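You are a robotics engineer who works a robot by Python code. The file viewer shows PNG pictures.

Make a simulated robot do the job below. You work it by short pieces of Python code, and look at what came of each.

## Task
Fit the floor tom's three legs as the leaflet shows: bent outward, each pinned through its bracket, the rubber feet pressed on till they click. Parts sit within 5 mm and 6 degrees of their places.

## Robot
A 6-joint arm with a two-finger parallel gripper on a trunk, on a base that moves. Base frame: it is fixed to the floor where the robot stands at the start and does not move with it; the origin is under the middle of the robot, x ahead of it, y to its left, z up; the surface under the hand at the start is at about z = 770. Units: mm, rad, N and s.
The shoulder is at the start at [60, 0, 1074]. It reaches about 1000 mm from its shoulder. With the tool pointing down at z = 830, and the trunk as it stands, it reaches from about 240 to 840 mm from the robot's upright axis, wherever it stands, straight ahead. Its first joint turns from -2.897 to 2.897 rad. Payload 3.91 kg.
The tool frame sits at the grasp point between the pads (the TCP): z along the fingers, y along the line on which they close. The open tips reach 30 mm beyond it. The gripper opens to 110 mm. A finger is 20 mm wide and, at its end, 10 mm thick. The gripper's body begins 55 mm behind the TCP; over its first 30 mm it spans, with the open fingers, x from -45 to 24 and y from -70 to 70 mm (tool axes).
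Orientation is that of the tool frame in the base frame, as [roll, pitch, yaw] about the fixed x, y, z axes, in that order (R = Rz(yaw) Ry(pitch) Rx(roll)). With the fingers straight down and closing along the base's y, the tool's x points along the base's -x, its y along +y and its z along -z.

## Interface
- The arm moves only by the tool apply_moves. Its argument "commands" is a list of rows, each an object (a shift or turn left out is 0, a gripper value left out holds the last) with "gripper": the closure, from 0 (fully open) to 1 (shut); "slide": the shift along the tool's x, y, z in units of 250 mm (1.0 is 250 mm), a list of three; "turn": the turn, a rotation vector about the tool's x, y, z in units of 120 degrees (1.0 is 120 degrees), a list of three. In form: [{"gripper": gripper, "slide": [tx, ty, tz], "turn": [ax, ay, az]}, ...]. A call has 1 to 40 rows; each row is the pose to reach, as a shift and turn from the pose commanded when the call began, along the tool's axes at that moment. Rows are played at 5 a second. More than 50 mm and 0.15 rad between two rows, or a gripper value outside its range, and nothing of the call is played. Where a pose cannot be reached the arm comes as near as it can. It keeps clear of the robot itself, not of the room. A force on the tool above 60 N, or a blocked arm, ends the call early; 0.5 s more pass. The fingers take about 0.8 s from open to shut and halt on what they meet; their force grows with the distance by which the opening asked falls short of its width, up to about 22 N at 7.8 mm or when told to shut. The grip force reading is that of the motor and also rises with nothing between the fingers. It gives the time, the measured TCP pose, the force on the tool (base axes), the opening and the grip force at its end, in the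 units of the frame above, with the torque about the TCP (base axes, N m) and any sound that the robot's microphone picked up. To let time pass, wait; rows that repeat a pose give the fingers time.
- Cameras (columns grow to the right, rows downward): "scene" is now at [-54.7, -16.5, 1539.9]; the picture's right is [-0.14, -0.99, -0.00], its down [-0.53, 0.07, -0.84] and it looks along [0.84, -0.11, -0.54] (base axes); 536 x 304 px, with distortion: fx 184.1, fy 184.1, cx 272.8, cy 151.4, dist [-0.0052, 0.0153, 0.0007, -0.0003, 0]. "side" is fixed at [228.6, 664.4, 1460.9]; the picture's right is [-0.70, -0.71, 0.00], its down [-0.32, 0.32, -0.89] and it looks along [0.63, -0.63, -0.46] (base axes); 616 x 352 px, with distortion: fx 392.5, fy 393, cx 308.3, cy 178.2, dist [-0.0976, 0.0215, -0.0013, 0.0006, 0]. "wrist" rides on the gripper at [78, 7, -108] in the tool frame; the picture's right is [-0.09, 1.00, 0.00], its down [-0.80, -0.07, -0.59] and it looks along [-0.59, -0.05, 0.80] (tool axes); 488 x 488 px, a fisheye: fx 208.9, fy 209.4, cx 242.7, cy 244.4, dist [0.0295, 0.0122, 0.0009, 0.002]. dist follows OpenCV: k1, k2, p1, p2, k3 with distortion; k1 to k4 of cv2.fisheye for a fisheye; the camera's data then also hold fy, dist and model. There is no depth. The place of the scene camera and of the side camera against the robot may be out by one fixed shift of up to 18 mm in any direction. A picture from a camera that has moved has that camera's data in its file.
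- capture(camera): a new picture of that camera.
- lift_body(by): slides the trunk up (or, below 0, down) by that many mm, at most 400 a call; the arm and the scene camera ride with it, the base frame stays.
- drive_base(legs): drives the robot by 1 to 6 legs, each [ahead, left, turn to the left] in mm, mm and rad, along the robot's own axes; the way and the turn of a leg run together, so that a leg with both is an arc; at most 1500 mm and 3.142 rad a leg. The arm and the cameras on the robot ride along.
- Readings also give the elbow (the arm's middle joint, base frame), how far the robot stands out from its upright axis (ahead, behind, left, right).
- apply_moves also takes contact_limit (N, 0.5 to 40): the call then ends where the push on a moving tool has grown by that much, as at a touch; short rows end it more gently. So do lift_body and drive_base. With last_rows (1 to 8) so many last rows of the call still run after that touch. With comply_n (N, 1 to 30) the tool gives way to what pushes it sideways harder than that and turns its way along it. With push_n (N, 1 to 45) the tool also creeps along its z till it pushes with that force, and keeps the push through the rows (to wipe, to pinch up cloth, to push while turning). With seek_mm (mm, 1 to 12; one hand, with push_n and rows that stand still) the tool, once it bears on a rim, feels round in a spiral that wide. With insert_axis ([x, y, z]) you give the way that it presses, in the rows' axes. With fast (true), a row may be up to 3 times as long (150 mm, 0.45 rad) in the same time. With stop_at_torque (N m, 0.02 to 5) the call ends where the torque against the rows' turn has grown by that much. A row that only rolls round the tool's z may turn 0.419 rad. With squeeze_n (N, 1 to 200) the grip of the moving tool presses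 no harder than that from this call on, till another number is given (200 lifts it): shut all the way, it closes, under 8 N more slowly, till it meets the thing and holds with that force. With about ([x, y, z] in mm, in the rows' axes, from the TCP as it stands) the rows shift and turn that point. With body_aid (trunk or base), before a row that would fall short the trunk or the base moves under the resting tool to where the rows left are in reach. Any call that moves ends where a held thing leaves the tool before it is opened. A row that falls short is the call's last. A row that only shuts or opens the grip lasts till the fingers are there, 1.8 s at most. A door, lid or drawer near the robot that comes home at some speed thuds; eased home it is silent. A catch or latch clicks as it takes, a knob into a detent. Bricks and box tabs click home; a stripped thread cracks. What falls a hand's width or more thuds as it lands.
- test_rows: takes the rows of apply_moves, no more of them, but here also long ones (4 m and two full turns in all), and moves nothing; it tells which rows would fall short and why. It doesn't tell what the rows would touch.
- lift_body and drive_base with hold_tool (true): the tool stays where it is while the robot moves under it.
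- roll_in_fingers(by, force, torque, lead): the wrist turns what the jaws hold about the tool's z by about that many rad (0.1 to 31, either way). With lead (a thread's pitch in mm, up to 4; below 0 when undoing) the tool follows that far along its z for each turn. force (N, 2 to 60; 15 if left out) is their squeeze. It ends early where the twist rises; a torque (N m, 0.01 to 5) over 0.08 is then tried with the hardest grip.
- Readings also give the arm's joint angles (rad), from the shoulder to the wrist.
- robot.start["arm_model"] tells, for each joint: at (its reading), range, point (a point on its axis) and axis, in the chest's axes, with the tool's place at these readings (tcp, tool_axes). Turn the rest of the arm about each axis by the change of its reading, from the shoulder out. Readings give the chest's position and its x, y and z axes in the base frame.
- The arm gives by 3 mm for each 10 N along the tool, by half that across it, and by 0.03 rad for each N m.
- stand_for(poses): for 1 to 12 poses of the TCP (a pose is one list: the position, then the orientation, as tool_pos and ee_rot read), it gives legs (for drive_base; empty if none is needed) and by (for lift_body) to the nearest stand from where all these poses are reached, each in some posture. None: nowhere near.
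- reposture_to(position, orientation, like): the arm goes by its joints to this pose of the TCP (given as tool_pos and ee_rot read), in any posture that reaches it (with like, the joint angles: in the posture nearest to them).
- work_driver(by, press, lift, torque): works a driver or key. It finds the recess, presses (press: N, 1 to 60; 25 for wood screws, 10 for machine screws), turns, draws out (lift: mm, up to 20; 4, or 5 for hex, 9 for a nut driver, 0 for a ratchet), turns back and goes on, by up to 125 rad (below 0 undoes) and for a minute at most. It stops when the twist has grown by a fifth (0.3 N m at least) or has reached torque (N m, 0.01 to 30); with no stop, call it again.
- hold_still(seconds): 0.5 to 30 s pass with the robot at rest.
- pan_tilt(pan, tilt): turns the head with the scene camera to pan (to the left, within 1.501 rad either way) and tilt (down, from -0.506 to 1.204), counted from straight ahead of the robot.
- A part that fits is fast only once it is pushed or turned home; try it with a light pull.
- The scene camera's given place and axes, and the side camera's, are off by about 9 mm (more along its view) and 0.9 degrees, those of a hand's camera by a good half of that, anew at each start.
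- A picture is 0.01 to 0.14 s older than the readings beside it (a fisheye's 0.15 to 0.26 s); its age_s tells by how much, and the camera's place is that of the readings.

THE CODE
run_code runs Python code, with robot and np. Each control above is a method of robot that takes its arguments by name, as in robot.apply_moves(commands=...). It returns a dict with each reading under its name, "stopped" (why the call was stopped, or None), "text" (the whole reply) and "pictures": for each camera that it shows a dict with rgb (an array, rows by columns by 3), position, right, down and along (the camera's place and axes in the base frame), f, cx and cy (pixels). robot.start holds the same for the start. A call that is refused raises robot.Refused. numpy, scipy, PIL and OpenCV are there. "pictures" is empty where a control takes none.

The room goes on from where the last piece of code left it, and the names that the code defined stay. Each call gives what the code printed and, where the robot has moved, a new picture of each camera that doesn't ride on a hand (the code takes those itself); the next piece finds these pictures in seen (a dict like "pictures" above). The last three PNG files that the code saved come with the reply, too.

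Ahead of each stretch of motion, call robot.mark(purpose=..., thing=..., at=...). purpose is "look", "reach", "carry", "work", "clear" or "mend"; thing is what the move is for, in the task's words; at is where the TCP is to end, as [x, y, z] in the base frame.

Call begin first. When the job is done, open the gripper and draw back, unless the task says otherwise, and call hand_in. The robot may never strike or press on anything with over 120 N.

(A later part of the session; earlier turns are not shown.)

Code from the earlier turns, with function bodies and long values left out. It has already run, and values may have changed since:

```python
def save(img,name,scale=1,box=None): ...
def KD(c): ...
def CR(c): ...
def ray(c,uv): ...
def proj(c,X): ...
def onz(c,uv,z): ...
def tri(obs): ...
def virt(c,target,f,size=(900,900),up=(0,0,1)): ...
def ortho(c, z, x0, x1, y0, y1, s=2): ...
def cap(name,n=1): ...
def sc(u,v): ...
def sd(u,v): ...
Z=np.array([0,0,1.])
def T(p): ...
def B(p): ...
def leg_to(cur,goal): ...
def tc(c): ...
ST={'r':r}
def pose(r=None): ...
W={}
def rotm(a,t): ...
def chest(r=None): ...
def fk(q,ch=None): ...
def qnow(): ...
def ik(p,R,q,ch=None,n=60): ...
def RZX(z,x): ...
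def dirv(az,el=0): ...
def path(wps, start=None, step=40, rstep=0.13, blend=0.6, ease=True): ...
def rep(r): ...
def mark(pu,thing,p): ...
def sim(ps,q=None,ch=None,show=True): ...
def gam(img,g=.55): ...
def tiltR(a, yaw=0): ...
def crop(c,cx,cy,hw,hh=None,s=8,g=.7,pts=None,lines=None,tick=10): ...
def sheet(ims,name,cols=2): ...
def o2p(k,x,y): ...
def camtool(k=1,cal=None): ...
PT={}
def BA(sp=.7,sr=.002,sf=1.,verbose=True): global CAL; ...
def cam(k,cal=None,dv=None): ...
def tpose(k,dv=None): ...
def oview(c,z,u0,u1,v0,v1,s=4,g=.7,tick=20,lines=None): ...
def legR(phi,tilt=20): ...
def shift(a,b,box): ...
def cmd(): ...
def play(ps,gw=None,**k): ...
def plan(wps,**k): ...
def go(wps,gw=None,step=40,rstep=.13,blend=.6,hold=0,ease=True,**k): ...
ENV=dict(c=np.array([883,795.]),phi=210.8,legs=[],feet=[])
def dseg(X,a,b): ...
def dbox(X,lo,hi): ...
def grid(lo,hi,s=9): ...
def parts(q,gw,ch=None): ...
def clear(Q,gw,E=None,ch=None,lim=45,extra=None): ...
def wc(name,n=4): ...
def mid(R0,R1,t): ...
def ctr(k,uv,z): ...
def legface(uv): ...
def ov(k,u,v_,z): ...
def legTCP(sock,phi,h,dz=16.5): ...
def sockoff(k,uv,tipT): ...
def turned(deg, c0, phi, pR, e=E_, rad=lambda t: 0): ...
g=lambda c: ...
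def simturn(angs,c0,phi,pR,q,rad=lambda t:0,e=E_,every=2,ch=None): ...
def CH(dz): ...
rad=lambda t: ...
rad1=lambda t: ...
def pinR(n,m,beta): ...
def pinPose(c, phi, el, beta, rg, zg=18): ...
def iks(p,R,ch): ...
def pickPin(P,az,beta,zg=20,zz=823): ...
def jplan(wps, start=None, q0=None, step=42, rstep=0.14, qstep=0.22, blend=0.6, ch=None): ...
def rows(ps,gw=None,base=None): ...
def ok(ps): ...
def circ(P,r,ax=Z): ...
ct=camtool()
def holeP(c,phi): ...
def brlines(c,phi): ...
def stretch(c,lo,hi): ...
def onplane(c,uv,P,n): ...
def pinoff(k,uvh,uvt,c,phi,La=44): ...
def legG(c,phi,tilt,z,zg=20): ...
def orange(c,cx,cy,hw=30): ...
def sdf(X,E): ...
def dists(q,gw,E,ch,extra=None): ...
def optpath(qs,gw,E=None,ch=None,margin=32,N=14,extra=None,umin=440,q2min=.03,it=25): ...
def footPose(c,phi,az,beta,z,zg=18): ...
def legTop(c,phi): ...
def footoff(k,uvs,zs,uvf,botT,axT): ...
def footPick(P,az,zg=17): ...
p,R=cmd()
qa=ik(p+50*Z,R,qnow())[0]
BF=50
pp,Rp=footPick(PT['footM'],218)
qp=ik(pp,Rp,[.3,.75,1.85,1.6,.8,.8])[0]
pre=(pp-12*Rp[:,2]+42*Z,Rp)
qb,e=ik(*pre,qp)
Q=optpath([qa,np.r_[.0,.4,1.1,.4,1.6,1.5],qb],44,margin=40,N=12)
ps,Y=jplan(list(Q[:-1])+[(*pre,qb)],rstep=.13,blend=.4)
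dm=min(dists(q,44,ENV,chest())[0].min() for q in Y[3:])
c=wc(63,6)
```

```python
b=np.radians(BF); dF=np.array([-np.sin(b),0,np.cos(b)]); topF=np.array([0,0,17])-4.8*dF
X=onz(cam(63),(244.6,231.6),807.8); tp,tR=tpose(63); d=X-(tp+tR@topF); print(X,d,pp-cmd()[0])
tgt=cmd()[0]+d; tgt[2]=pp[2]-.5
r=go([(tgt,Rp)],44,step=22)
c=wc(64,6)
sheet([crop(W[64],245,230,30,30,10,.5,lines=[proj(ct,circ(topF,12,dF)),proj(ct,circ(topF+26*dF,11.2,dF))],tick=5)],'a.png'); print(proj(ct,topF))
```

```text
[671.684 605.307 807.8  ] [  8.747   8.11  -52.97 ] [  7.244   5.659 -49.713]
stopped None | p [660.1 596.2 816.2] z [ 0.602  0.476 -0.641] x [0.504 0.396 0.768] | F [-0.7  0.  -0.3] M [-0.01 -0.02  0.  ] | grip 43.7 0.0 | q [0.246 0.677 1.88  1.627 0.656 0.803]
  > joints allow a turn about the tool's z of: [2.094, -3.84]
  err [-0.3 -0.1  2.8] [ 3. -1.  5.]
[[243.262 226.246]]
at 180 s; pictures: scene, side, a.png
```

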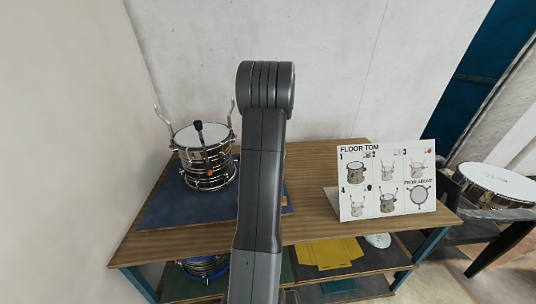

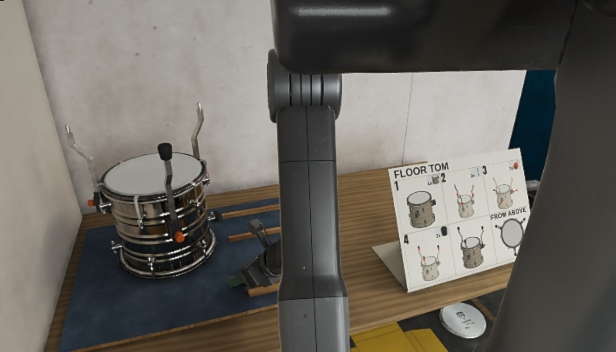

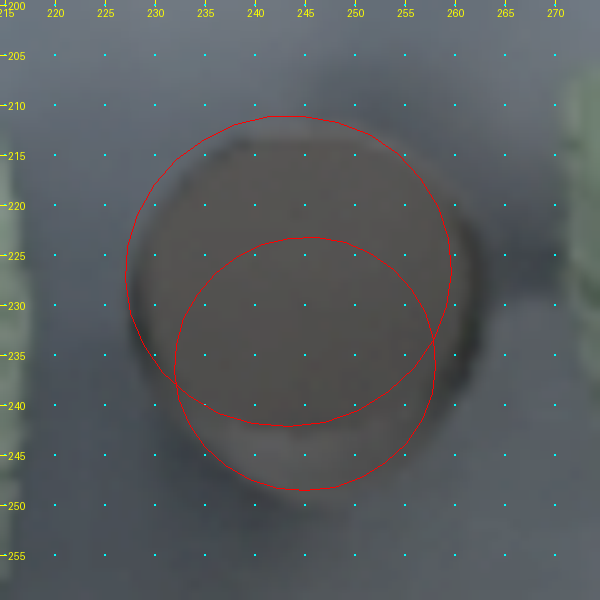

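```python
p1=cmd()[0]+1.2*Rp[:,1]-1.2*Z
r=play([(p1,Rp)],0); assert 24<r['grip_width']<28
c=wc(65,6); ENV['loose']=['footB']
FOOTP=np.array([topF+dF*a for a in(8,18)])
TB=legTop(ENV['c'],ENV['phi']-120)
pre=footPose(ENV['c'],ENV['phi']-120,230,BF,TB[2]+21+52,17); fin=footPose(ENV['c'],ENV['phi']-120,230,BF,TB[2]+21-22,17)
qb,e=ik(*pre,[-.5,.82,.33,.3,1.2,2.75]); qa=ik(p1+50*Z+[-5,-8,0],Rp,qnow())[0]; print(qb,e)
Q=optpath([qa,np.r_[.15,.45,.95,.8,1.1,1.9],qb],27,margin=45,N=14,extra=(FOOTP,14))
ps,Y=jplan(list(Q[:-1])+[(*pre,qb)],rstep=.13,blend=.4); clear(Y,27,extra=(FOOTP,14),lim=60); print(np.array([p for p,R in ps]).round()[::2].tolist()); ok(ps+path([fin],start=pre)); clear(ik(*fin,qb)[0],44,lim=70)
sheet([crop(W[65],245,230,30,30,10,.5,lines=[proj(ct,circ(topF,12,dF)),proj(ct,circ(topF+26*dF,11.2,dF))],tick=5)],'a.png')
```

```text
stopped None | p [661.7 594.8 814.7] z [ 0.602  0.474 -0.643] x [0.507 0.394 0.766] | F [-0.1  0.7 -0.2] M [-0.01 -0.02  0.02] | grip 25.8 21.8 | q [0.25  0.681 1.874 1.62  0.658 0.81 ]
  > joints allow a turn about the tool's z of: [2.094, -3.84]
  err [ 0.5 -0.5  2.5] [3. 2. 1.]
[-0.485  0.829  0.305  0.321  1.192  2.759] 5.652480086797214e-07
  clear: held-table 9@0, held-pins 13@0, fing-pins 15@0, fing-table 20@0, body-pins 22@0, held-legB 38@16, held-drum 40@7, fing-lug 41@6, held-lug 45@6, body-table 47@0, fing-drum 47@7, body-footA 47@10, fing-legB 49@16, body-legA 55@10, flange-pins 56@0
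[[660.0, 593.0, 829.0], [679.0, 588.0, 900.0], [716.0, 590.0, 975.0], [751.0, 601.0, 1050.0], [787.0, 643.0, 1111.0], [822.0, 708.0, 1150.0], [854.0, 780.0, 1181.0], [882.0, 854.0, 1207.0], [904.0, 924.0, 1225.0]]
22 rows: every row is in reach
  clear: fing-legB 12@0, body-legB 62@0, fing-wallL 65@0
at 181 s; pictures: scene, side, a.png
```

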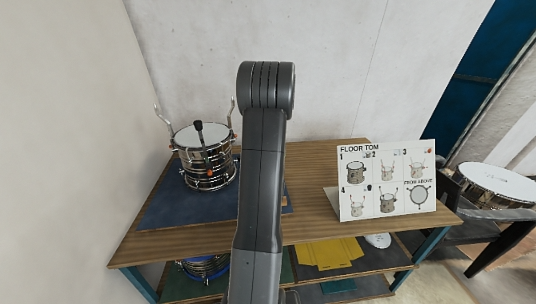

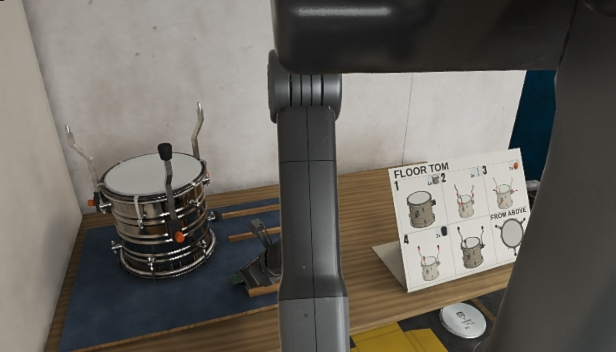

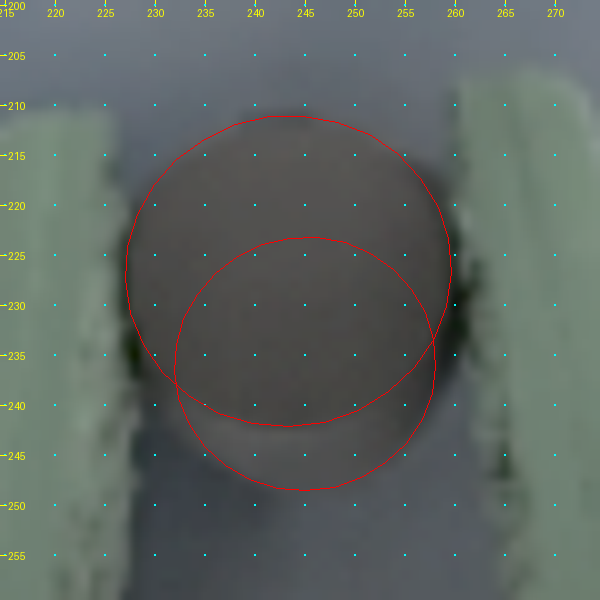

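```python
mark('carry','rubber foot',fin[0]); r=play(ps,0); print(chest()[0])
c=wc(66,8); save(c['rgb'],'w.png',2); S66=tc(cap('side',6))
sheet([crop(W[66],245,243,30,35,12,.8,pts=proj(cam(66),[TB,TB-18*Z]),lines=[proj(ct,circ(topF,12,dF)),proj(ct,circ(topF+26*dF,11.2,dF))],tick=5),crop(S66,72,115,30,40,10)],'a.png')
```

```text
stopped None | p [ 909.   941.2 1229.6] z [ 0.492  0.584 -0.646] x [0.418 0.492 0.764] | F [-0.1 -0.4 -0.3] M [0.01 0.03 0.01] | grip 25.8 21.8 | q [-0.487  0.833  0.29   0.318  1.204  2.768]
  > joints allow a turn about the tool's z of: [0.175, -5.76]
  err [0.6 1.2 1.2] [-2.  4. -4.]
[153.64  579.606 945.   ]
at 185 s; pictures: scene, side, w.png, a.png
```

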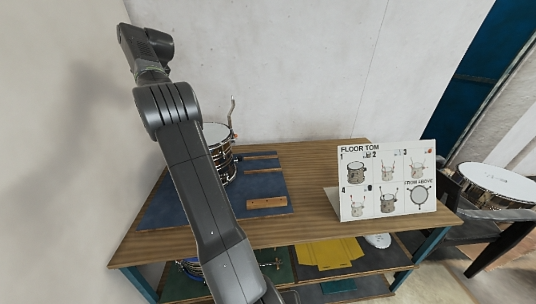

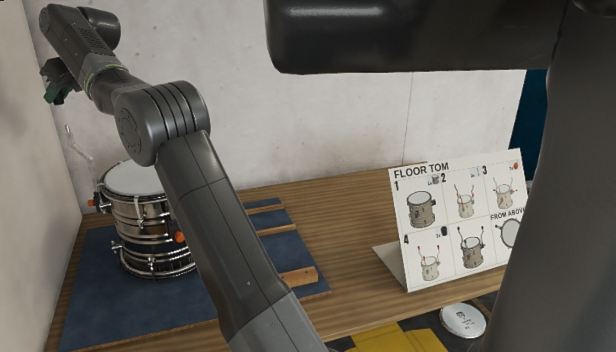

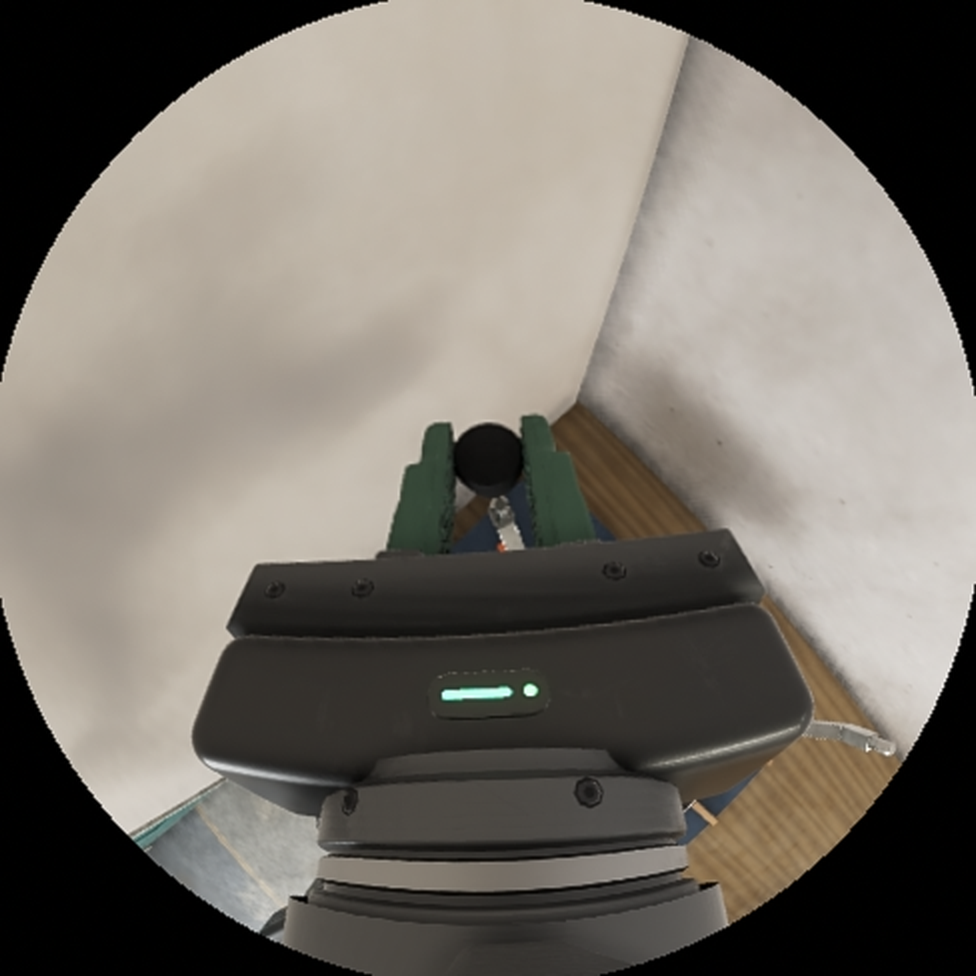

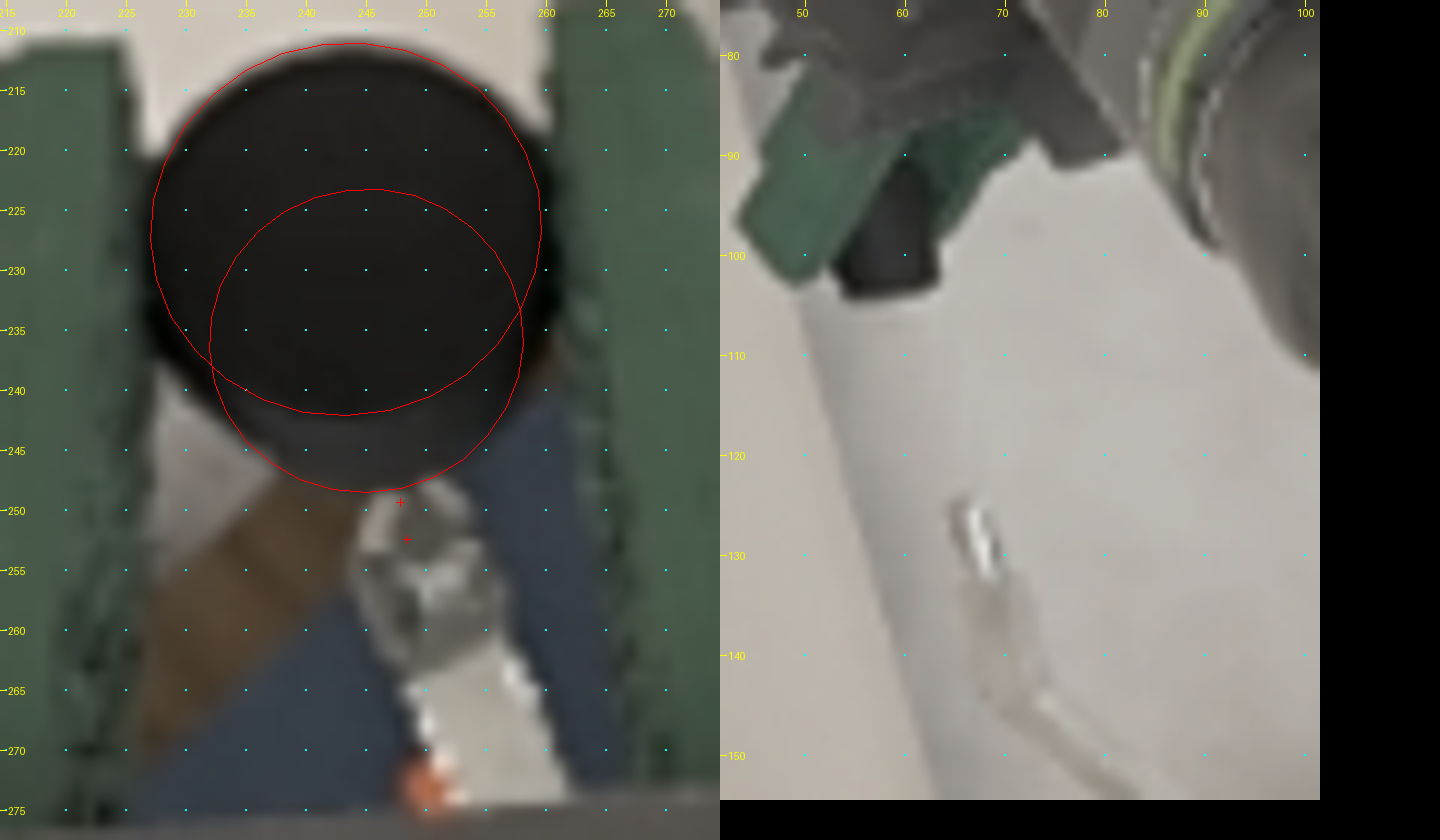

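```python
d=footoff(66,(249.4,251.4),1145.5,(245,236.2),topF+26*dF,dF)
kn=onz(cam(66),[(249.2,264),(256.2,261.4)],1094)
r=go([(cmd()[0]+d+7*Z,cmd()[1])],0,step=18)
c=wc(67,8); S67=tc(cap('side',8))
sheet([crop(W[67],245,243,30,35,12,.8,pts=proj(cam(67),kn),tick=5),crop(S67,68,125,20,25,16,tick=5)],'a.png'); print(proj(cam(67),kn))
tp,tR=tpose(67); print('foot',tp+tR@onplane(ct,(245,236.2),topF+26*dF,dF))
```

```text
spigot [ 916.3  947.1 1145.5] foot [ 916.9  951.  1197.2] d [ -0.6  -3.9 -51.7]
stopped None | p [ 909.9  934.8 1187.6] z [ 0.49   0.585 -0.646] x [0.417 0.494 0.763] | F [ 0.6 -0.1  0.7] M [-0.04  0.01  0.01] | grip 26.2 22.4 | q [-0.478  0.798  0.468  0.347  1.072  2.707]
  > joints allow a turn about the tool's z of: [0.175, -5.585]
  err [ 2.1 -1.4  3.8] [-2.  4. -1.]
[[243.877 255.694]
 [252.079 252.689]]
foot [ 917.596  944.787 1155.32 ]
at 187 s; pictures: scene, side, a.png
```

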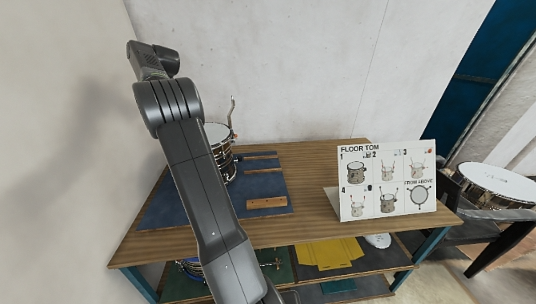

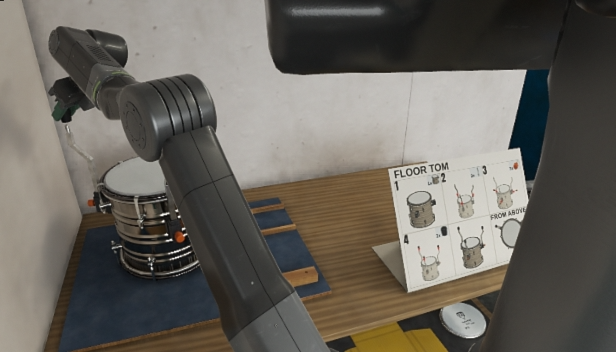

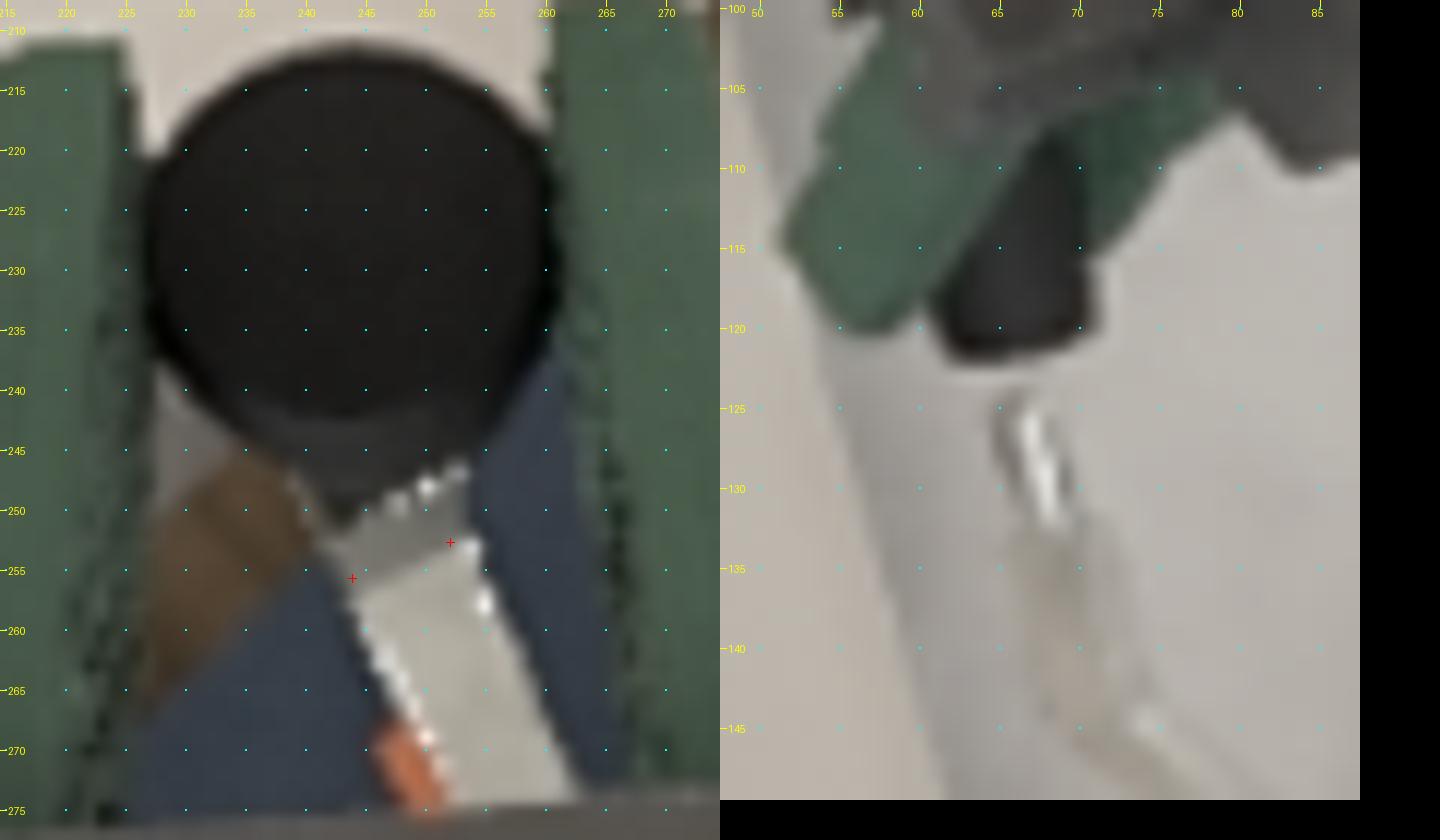

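```python
fb=tp+tR@onplane(ct,(245,236.2),topF+26*dF,dF)
s1=onz(cam(67),(247.7,249.5),1128.5)+6*dirv(73.3); s2=onz(cam(67),(248.9,254.7),1094)+6*dirv(73.3); print(s1-fb,s2-fb)
d=((s1-fb)[:2]+(s2-fb)[:2]+np.array([-.9,1.2])+np.array([-.7,2.5]))/4; print(d); assert np.linalg.norm(d)<4
R=cmd()[1]; p1=cmd()[0]+np.r_[d,0]; mark('work','rubber foot',p1-26*Z)
ps=[(p1-Z*a,R) for a in np.linspace(2,33,11)]
r=play(ps,0,contact_limit=12); print('sank',fk(W[67]['q'],CH(-128))[0][2]-fk(qnow(),CH(-128))[0][2])
c=wc(68,6); S68=tc(cap('side',6))
sheet([crop(W[68],245,243,30,35,12,.8,tick=5),crop(S68,68,125,20,25,16,tick=5)],'a.png')
```

```text
[ -1.61    0.444 -26.82 ] [ -0.861   1.083 -61.32 ]
[-1.018  1.307]
stopped stopped in row 11: the force on the tool changed by as much as was asked; the commanded pose now lies on the row's line, as far along as the tool got | p [ 906.5  938.8 1162.6] z [ 0.491  0.591 -0.64 ] x [0.415 0.488 0.768] | F [-0.   1.   1.7] M [0.14 0.06 0.  ] | grip 26.2 22.6 | q [-0.48   0.782  0.56   0.365  0.993  2.679]
  > joints allow a turn about the tool's z of: [0.349, -5.585]
  > heard: snap
  > stopped in row 11: the force on the tool changed by as much as was asked; the commanded pose now lies on the row's line, as far along as the tool got
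  err [-0.3  1.3 11.8] [ 6.  2. -0.]
sank 23.357477939262253
at 189 s; pictures: scene, side, a.png
```

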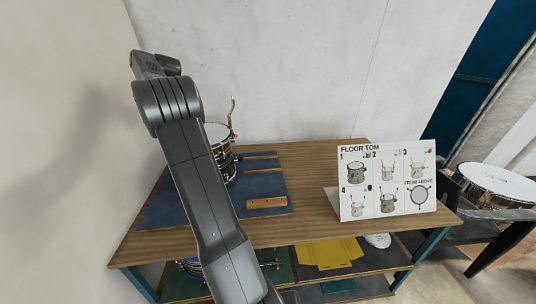

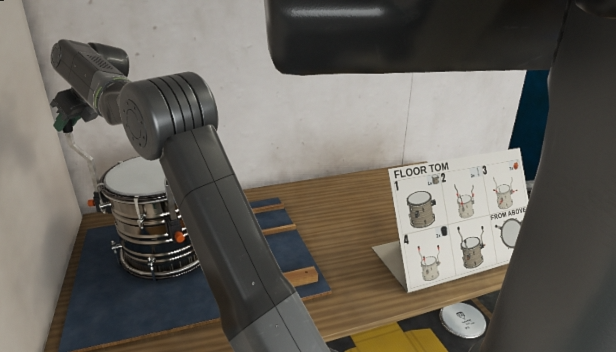

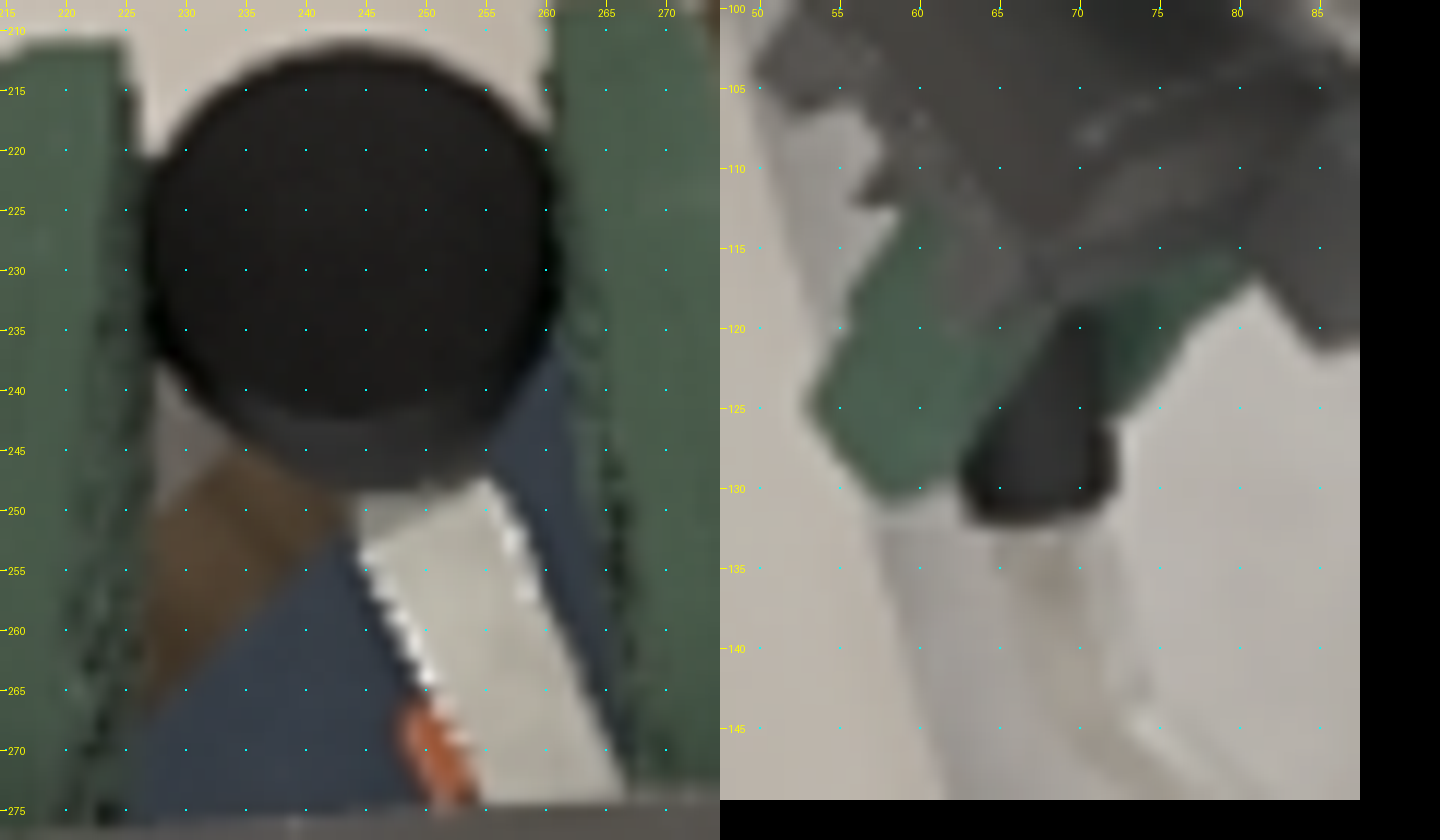

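```python
ST['cmd']=(p1-24*Z,R); p,R=cmd()
r=play([(p+Z*a,R) for a in(1.5,3,4.2,5.4,6.5)],0,contact_limit=6)
rise=fk(qnow(),CH(-128))[0][2]-fk(W[68]['q'],CH(-128))[0][2]; print('rise',rise)
ST['cmd']=(np.r_[p[:2],pose()[0][2]-1],R) if r['stopped'] else cmd()
c=wc(69,6); S69=tc(cap('side',6)); ENV['feet']='AB'
sheet([crop(W[69],245,243,30,35,10,.8,tick=5),crop(S69,68,125,20,25,14,tick=5)],'a.png')
print('footB',tri([(cam(2),(267,229)),(cam(47),(209,39.5)),(cam(63),(334,80.5))]))
PT['footB']=np.array([965,623.5,807.8])
for az in(240,250,260,270):
    for q in iks(*footPick(PT['footB'],az),chest()):
        if q[4]>0: print(az,q.round(2),end=''); clear(q,42,lim=40)
```

```text
stopped stopped in row 5: the force on the tool changed by as much as was asked; the commanded pose now lies on the row's line, as far along as the tool got | p [ 906.   936.6 1165.1] z [ 0.492  0.587 -0.643] x [0.418 0.488 0.766] | F [ 0.3  0.3 -3.7] M [ 0.04 -0.   -0.04] | grip 26.2 21.7 | q [-0.48   0.78   0.557  0.361  1.004  2.683]
  > joints allow a turn about the tool's z of: [0.349, -5.585]
  > stopped in row 5: the force on the tool changed by as much as was asked; the commanded pose now lies on the row's line, as far along as the tool got
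  err [-0.8 -0.9 -1.2] [ 4.  4. -4.]
rise 1.5487020634582223
footB (array([963.864, 625.051, 809.593]), [2.174430247089283, 2.7084761450740293, 3.7885027869462142])
240 [0.09 1.15 0.78 0.96 1.03 1.55]  clear: fing-table 5@0, fing-footB 8@0, fing-rack 8@0, body-lug 16@0, fing-drum 18@0, body-rack 21@0, body-drum 22@0, fing-lug 26@0, body-table 33@0
250 [0.11 1.21 0.64 0.92 1.21 1.5 ]  clear: fing-table 5@0, fing-footB 8@0, fing-rack 11@0, fing-drum 18@0, body-rack 21@0, body-lug 26@0, fing-lug 29@0, body-table 33@0, body-drum 36@0
260 [0.11 1.28 0.48 0.89 1.4  1.46]  clear: fing-table 5@0, fing-footB 8@0, fing-rack 14@0, fing-drum 20@0, body-rack 21@0, fing-lug 30@0, body-table 33@0, body-lug 38@0
270 [0.11 1.37 0.29 0.87 1.6  1.43]  clear: fing-table 5@0, fing-footB 8@0, fing-rack 15@0, body-rack 21@0, fing-drum 23@0, fing-lug 32@0, body-table 33@0, cam-headC 38@0
at 191 s; pictures: scene, side, a.png
```

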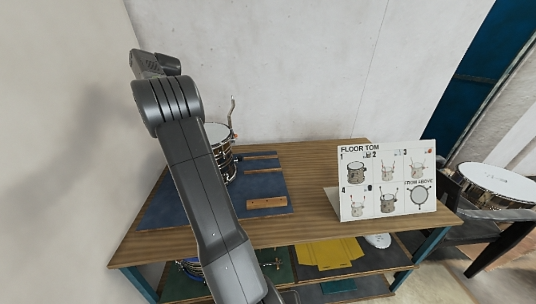

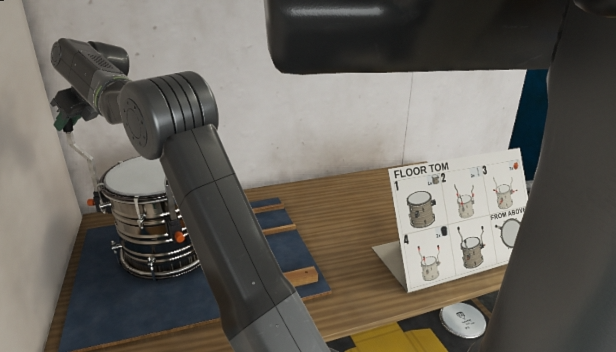

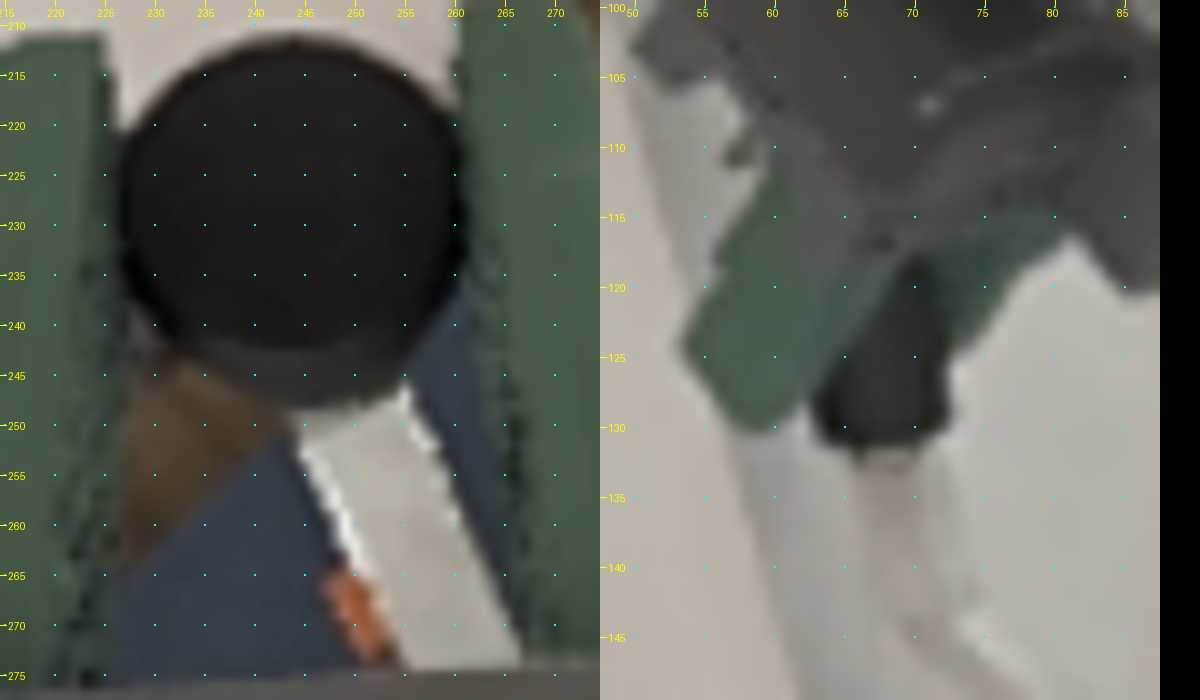

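```python
p,R=cmd(); p=p-1*Z
pp,Rp=footPick(PT['footB'],256); qp=ik(pp,Rp,[.11,1.25,.55,.9,1.3,1.48])[0]
pre=(pp-25*Rp[:,2]+28*Z,Rp); qb,e=ik(*pre,qp); qa=ik(p-50*R[:,2],R,qnow())[0]; print(qa,qb,e)
Q=optpath([qa,np.r_[.05,.6,.75,.6,1.15,2.2],qb],44,margin=45,N=14)
ps,Y=jplan(list(Q[:-1])+[(*pre,qb)],rstep=.13,blend=.4); clear(Y[1:],44,lim=50); print(np.array([p for p,R in ps]).round()[::2].tolist())
dm=min(dists(q,44,ENV,chest())[0].min() for q in Y[3:]); print(dm)
assert ok(ps+[(pp+20*Z,Rp),(pp,Rp)]) and dm>20
mark('clear','rubber foot',p-50*R[:,2]); r=play([(p,R)],44)
c=wc(70,6)
mark('reach','rubber foot',pp); r=play(ps,44)
c=wc(71,6); save(c['rgb'],'w.png',2)
sheet([crop(W[71],245,225,35,35,9,.5,lines=[proj(cam(71),circ(PT['footB'],12))],pts=proj(cam(71),[PT['footB']]),tick=5)],'a.png'); print(proj(cam(71),PT['footB']))
```

```text
[-0.455  0.688  0.629  0.376  1.028  2.66 ] [0.134 1.192 0.55  0.89  1.381 1.505] 2.984439460060075e-05
  clear: fing-footB 28@15, fing-drum 32@15, fing-lug 33@15, fing-legB 37@0, fing-legC 39@7, fing-rack 39@15, fing-brC 42@13, fing-headC 45@12, fing-table 49@15
[[899.0, 928.0, 1175.0], [885.0, 862.0, 1185.0], [887.0, 781.0, 1167.0], [889.0, 701.0, 1146.0], [900.0, 624.0, 1117.0], [929.0, 568.0, 1065.0], [947.0, 560.0, 986.0], [954.0, 577.0, 905.0], [957.0, 592.0, 858.0]]
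29.138231275646945
19 rows: every row is in reach
stopped None | p [ 905.9  936.9 1165.3] z [ 0.495  0.586 -0.642] x [0.413 0.491 0.767] | F [ 0.9 -0.2  0.8] M [-0.02  0.04 -0.03] | grip 44.1 0.0 | q [-0.482  0.778  0.562  0.358  0.995  2.679]
  > joints allow a turn about the tool's z of: [0.349, -5.585]
  err [-0.9 -0.6  2.2] [-0. -2. -3.]
stopped None | p [957.1 595.9 860. ] z [ 0.183  0.744 -0.643] x [0.155 0.624 0.766] | F [-0.2 -0.5  0. ] M [0.02 0.03 0.  ] | grip 44.1 0.1 | q [0.129 1.187 0.552 0.887 1.381 1.511]
  > joints allow a turn about the tool's z of: [1.396, -4.363]
  err [-0.1  3.6  2. ] [1. 1. 2.]
[[245.836 225.019]]
at 196 s; pictures: scene, side, w.png, a.png
```

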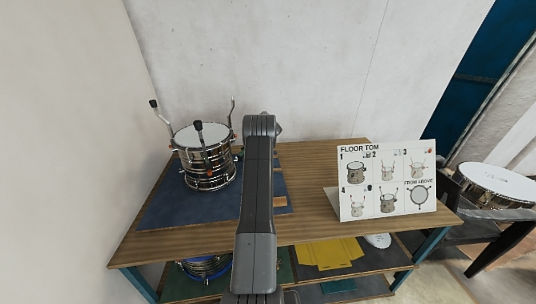

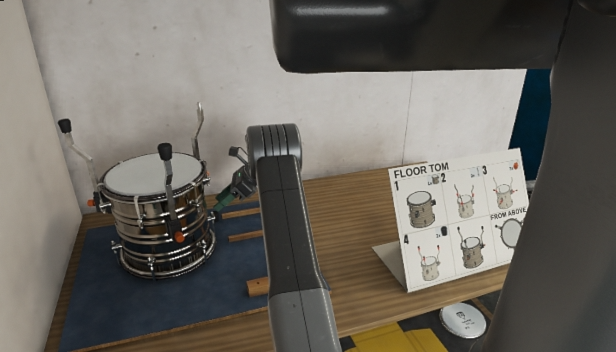

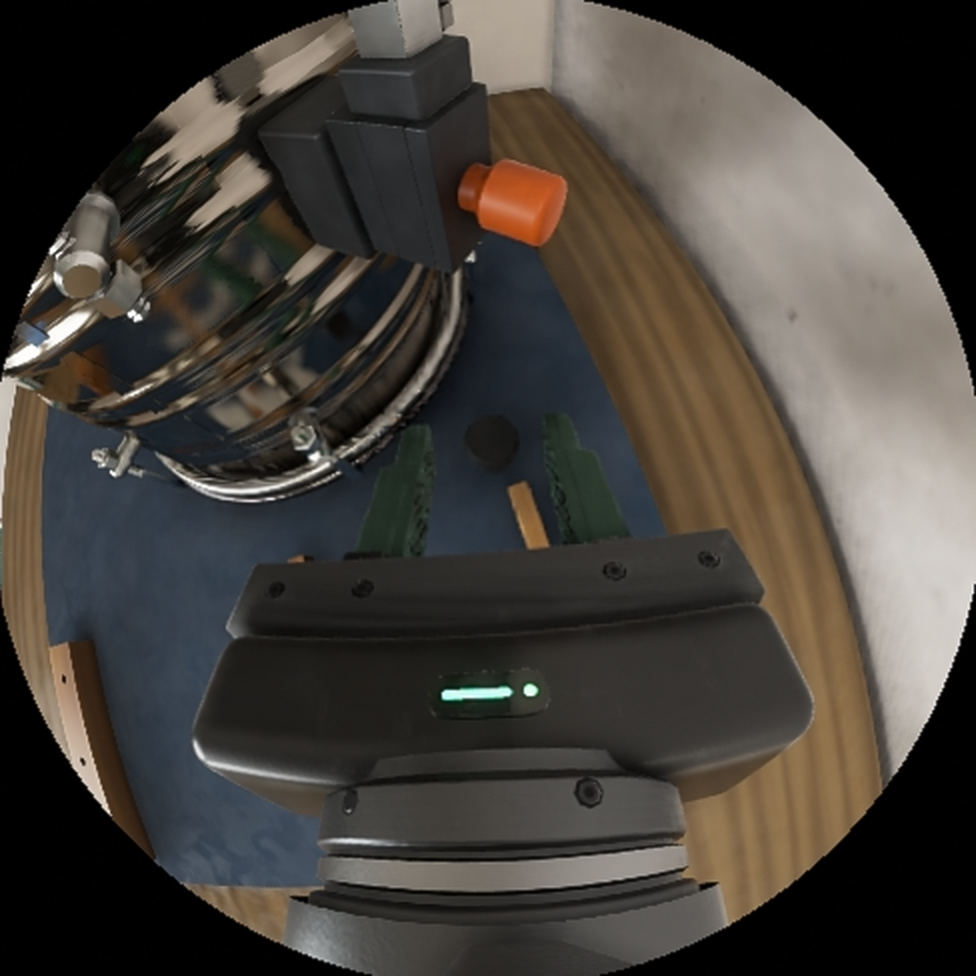

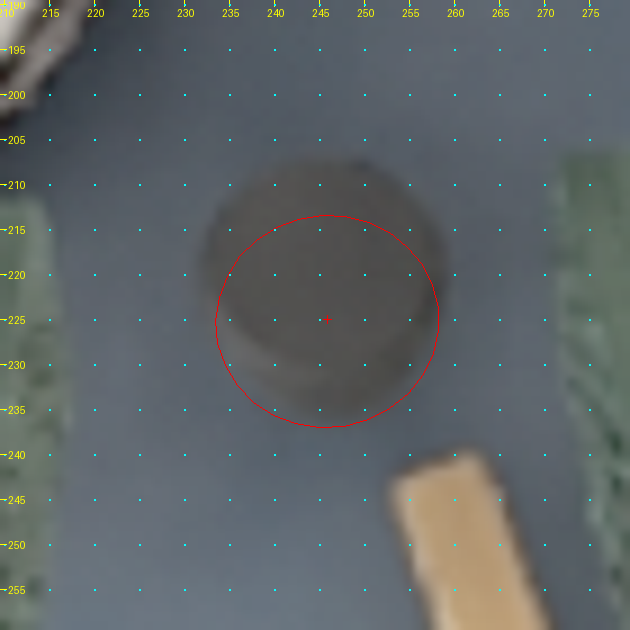

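```python
X=onz(cam(71),(245.5,218.8),807.8); tp,tR=tpose(71); d=X-(tp+tR@topF); print(X,d,pp-cmd()[0])
tgt=cmd()[0]+d-2*dirv(90); tgt[2]=pp[2]-1
clear(ik(tgt+[0,3,2],Rp,qnow())[0],44)
r=go([(tgt,Rp)],44,step=20)
c=wc(72,6)
sheet([crop(W[72],245,230,30,30,10,.5,lines=[proj(ct,circ(topF,12,dF)),proj(ct,circ(topF+26*dF,11.2,dF))],tick=5)],'a.png')
```

```text
[966.674 629.678 807.8  ] [  6.512  21.669 -46.028] [  4.633  18.582 -44.07 ]
  clear: fing-table 6@0, fing-footB 8@0, fing-drum 16@0, fing-rack 16@0, body-rack 22@0, fing-lug 29@0, body-lug 30@0, body-table 34@0, cam-headC 38@0, body-drum 40@0, cam-brC 40@0
stopped None | p [963.  613.5 814.7] z [ 0.183  0.744 -0.643] x [0.155 0.624 0.766] | F [ 0.3 -0.4 -0.4] M [ 0.    0.   -0.02] | grip 44.1 0.0 | q [0.103 1.251 0.546 0.899 1.321 1.48 ]
  > joints allow a turn about the tool's z of: [1.396, -4.363]
  err [-0.8  1.6  1.8] [1. 1. 2.]
at 198 s; pictures: scene, side, a.png
```

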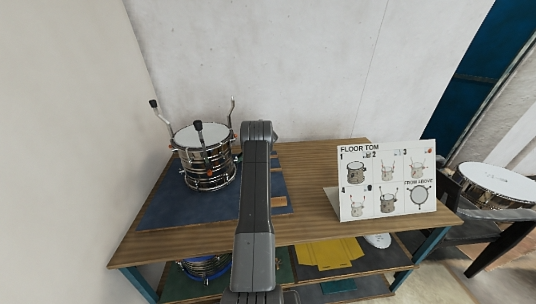

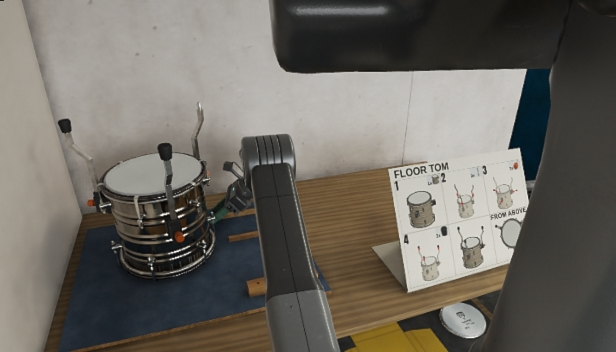

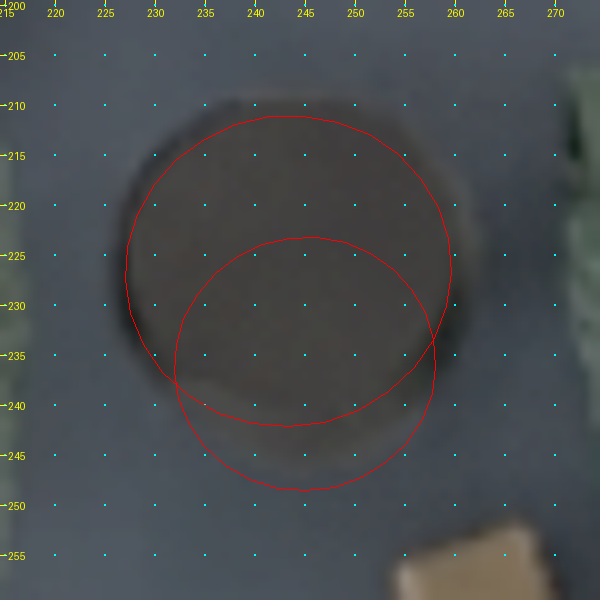

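```python
p1=cmd()[0]+1.5*dirv(76)+.3*Rp[:,1]
r=play([(p1,Rp)],0); assert 24<r['grip_width']<28
c=wc(73,6); ENV['loose']=[]
TC=legTop(ENV['c'],ENV['phi']+120)
pre=footPose(ENV['c'],ENV['phi']+120,208,BF,TC[2]+21+52,17); fin=footPose(ENV['c'],ENV['phi']+120,208,BF,TC[2]+21-22,17)
qb,e=ik(*pre,[0,.82,.33,.4,1.2,2.65]); qa=ik(p1+45*Z-25*dirv(76),Rp,qnow())[0]; print(qb,e)
Q=optpath([qa,np.r_[.18,.85,.6,.7,1.3,2.0],qb],27,margin=45,N=12,extra=(FOOTP,14))
ps,Y=jplan([ik(p1+22*Z,Rp,qnow())[0]]+list(Q[:-1])+[(*pre,qb)],rstep=.13,blend=.3); clear(Y,27,extra=(FOOTP,14),lim=50); print(np.array([p for p,R in ps]).round().tolist()); ok(ps+path([fin],start=pre)); clear(ik(*fin,qb)[0],44,lim=70)
```

```text
stopped None | p [964.8 615.  814.5] z [ 0.183  0.743 -0.644] x [0.159 0.624 0.765] | F [-0.3  0.5 -0.9] M [ 0.    0.   -0.01] | grip 26.1 21.8 | q [0.101 1.255 0.538 0.897 1.325 1.487]
  > joints allow a turn about the tool's z of: [1.396, -4.363]
  err [0.5 1.6 1.6] [-1.  5. -0.]
[-0.058  0.777  0.389  0.358  1.174  2.707] 3.033017025145823e-05
  clear: held-table 9@0, held-rack 9@0, fing-table 21@0, fing-rack 21@0, fing-drum 26@0, body-rack 36@0, fing-lug 39@0, held-drum 40@0, held-legC 40@11, body-lug 42@0, fing-legC 42@9, body-drum 44@0, fing-headC 44@3, held-headC 44@3, fing-brC 45@2, cam-brC 47@0, body-table 48@0, held-brC 48@2, cam-headC 49@0
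[[964.0, 611.0, 830.0], [960.0, 592.0, 857.0], [959.0, 575.0, 895.0], [959.0, 565.0, 936.0], [959.0, 558.0, 977.0], [959.0, 554.0, 1019.0], [958.0, 551.0, 1061.0], [957.0, 550.0, 1103.0], [956.0, 553.0, 1145.0], [959.0, 563.0, 1185.0], [968.0, 587.0, 1215.0], [976.0, 612.0, 1226.0], [981.0, 625.0, 1228.0]]
17 rows: every row is in reach
  clear: fing-legC 10@0, body-legC 64@0
at 199 s; pictures: scene, side
```

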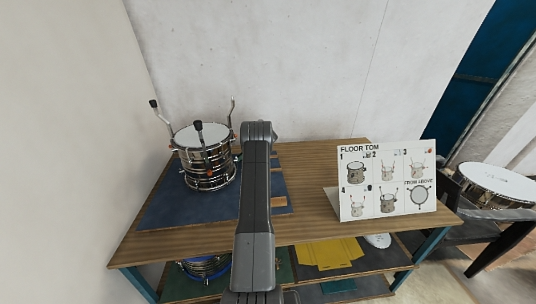

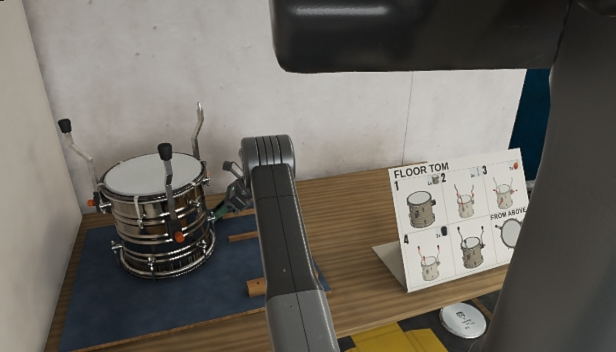

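```python
mark('carry','rubber foot',fin[0]); r=play(ps,0); print(chest()[0])
c=wc(74,8); S74=tc(cap('side',6))
sheet([crop(W[74],245,243,30,35,12,.8,pts=proj(cam(74),[TC,TC-18*Z]),lines=[proj(ct,circ(topF,12,dF)),proj(ct,circ(topF+26*dF,11.2,dF))],tick=5),crop(S74,198,92,30,40,10)],'a.png')
```

```text
stopped None | p [ 982.6  625.4 1229.6] z [ 0.676  0.364 -0.641] x [0.565 0.303 0.768] | F [ 0.6  0.2 -0.1] M [ 0.    0.01 -0.01] | grip 26.1 22.1 | q [-0.059  0.784  0.375  0.36   1.18   2.709]
  > joints allow a turn about the tool's z of: [0.175, -5.585]
  err [1.9 0.1 1.2] [ 2. -2.  5.]
[153.546 579.339 944.8  ]
at 202 s; pictures: scene, side, a.png
```

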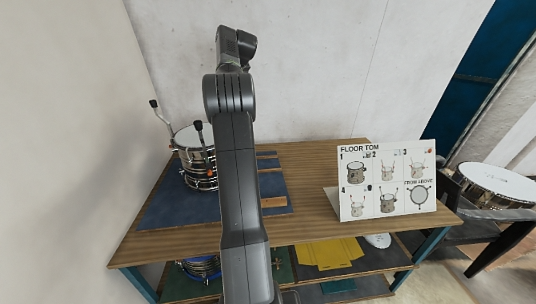

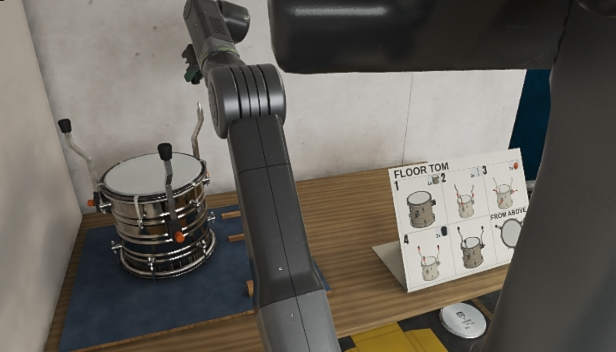

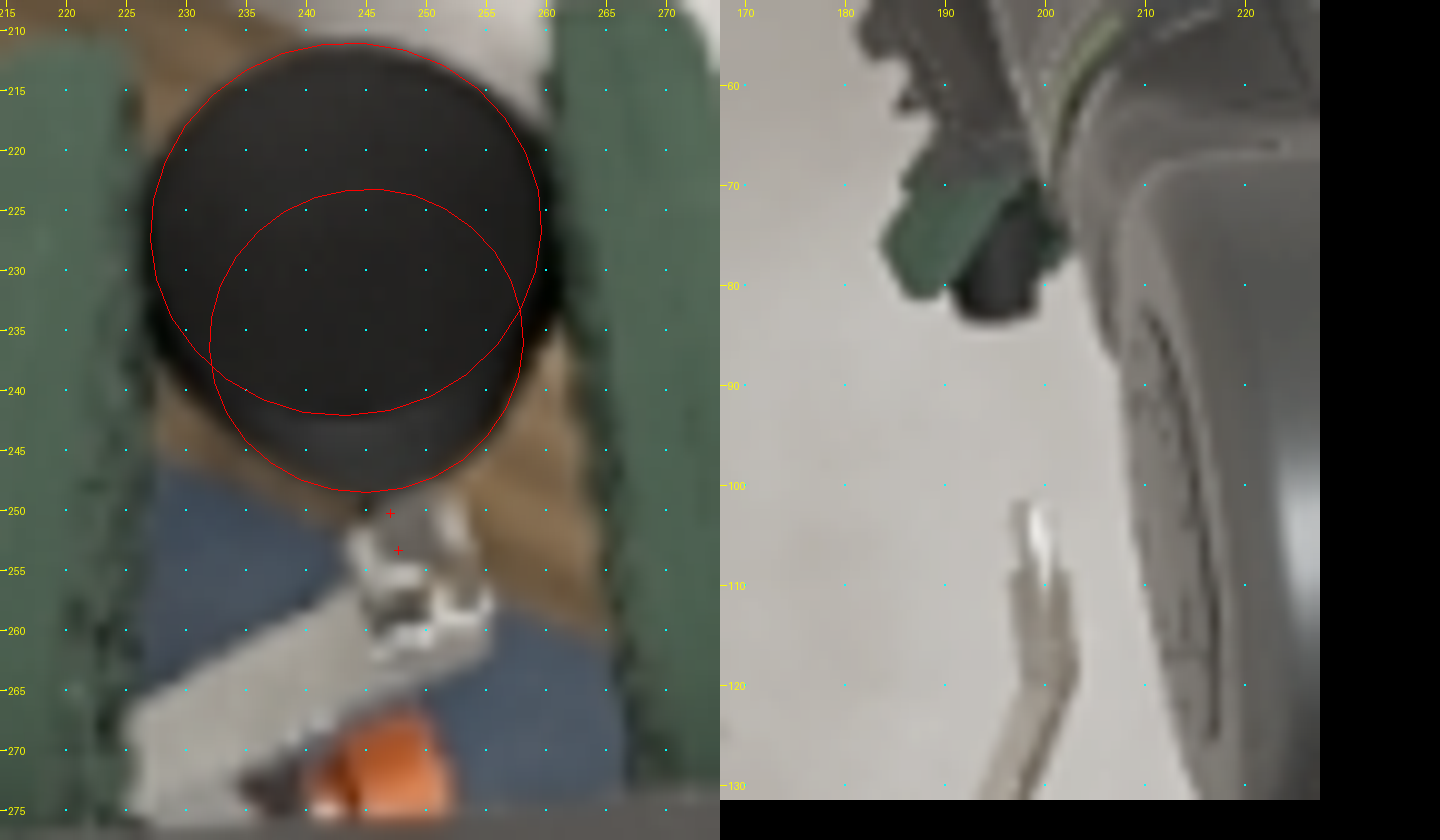

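```python
d=footoff(74,(248.7,251),1145.5,(245,236.1),topF+26*dF,dF)
SP=onz(cam(74),(248.7,251),1145.5)
def legwire(P,phi):
    r_=dirv(phi);t_=dirv(phi+90); sq=lambda z,o=0:[np.r_[P[:2],z]+(6*a+o)*r_+6*b*t_ for a,b in((1,1),(1,-1),(-1,-1),(-1,1),(1,1))]
    return [sq(1128.5),sq(1094)]+[[a,b] for a,b in zip(sq(1094),sq(1056.5,-35))]
r=go([(cmd()[0]+d+6*Z,cmd()[1])],0,step=18)
c=wc(75,8); S75=tc(cap('side',8))
tp,tR=tpose(75); fb=tp+tR@onplane(ct,(245,236.1),topF+26*dF,dF); print('foot',fb)
sheet([crop(W[74],243,252,22,24,12,.8,lines=[proj(cam(74),l) for l in legwire(SP,313.3)],tick=5),crop(W[75],243,252,22,24,12,.8,lines=[proj(cam(75),l) for l in legwire(fb,313.3)],tick=5),crop(S75,198,102,15,18,16,tick=5)],'a.png',3)
```

```text
spigot [ 991.9  629.4 1145.5] foot [ 993.6  631.8 1197.3] d [ -1.7  -2.4 -51.8]
stopped None | p [ 978.5  623.6 1183.6] z [ 0.676  0.364 -0.641] x [0.564 0.305 0.768] | F [ 0.1  0.5 -0.6] M [0.03 0.01 0.02] | grip 26.1 21.5 | q [-0.054  0.75   0.552  0.389  1.049  2.644]
  > joints allow a turn about the tool's z of: [0.349, -5.585]
  err [-0.5  0.6  1. ] [ 1. -2.  6.]
foot [ 989.658  629.75  1151.492]
at 203 s; pictures: scene, side, a.png
```

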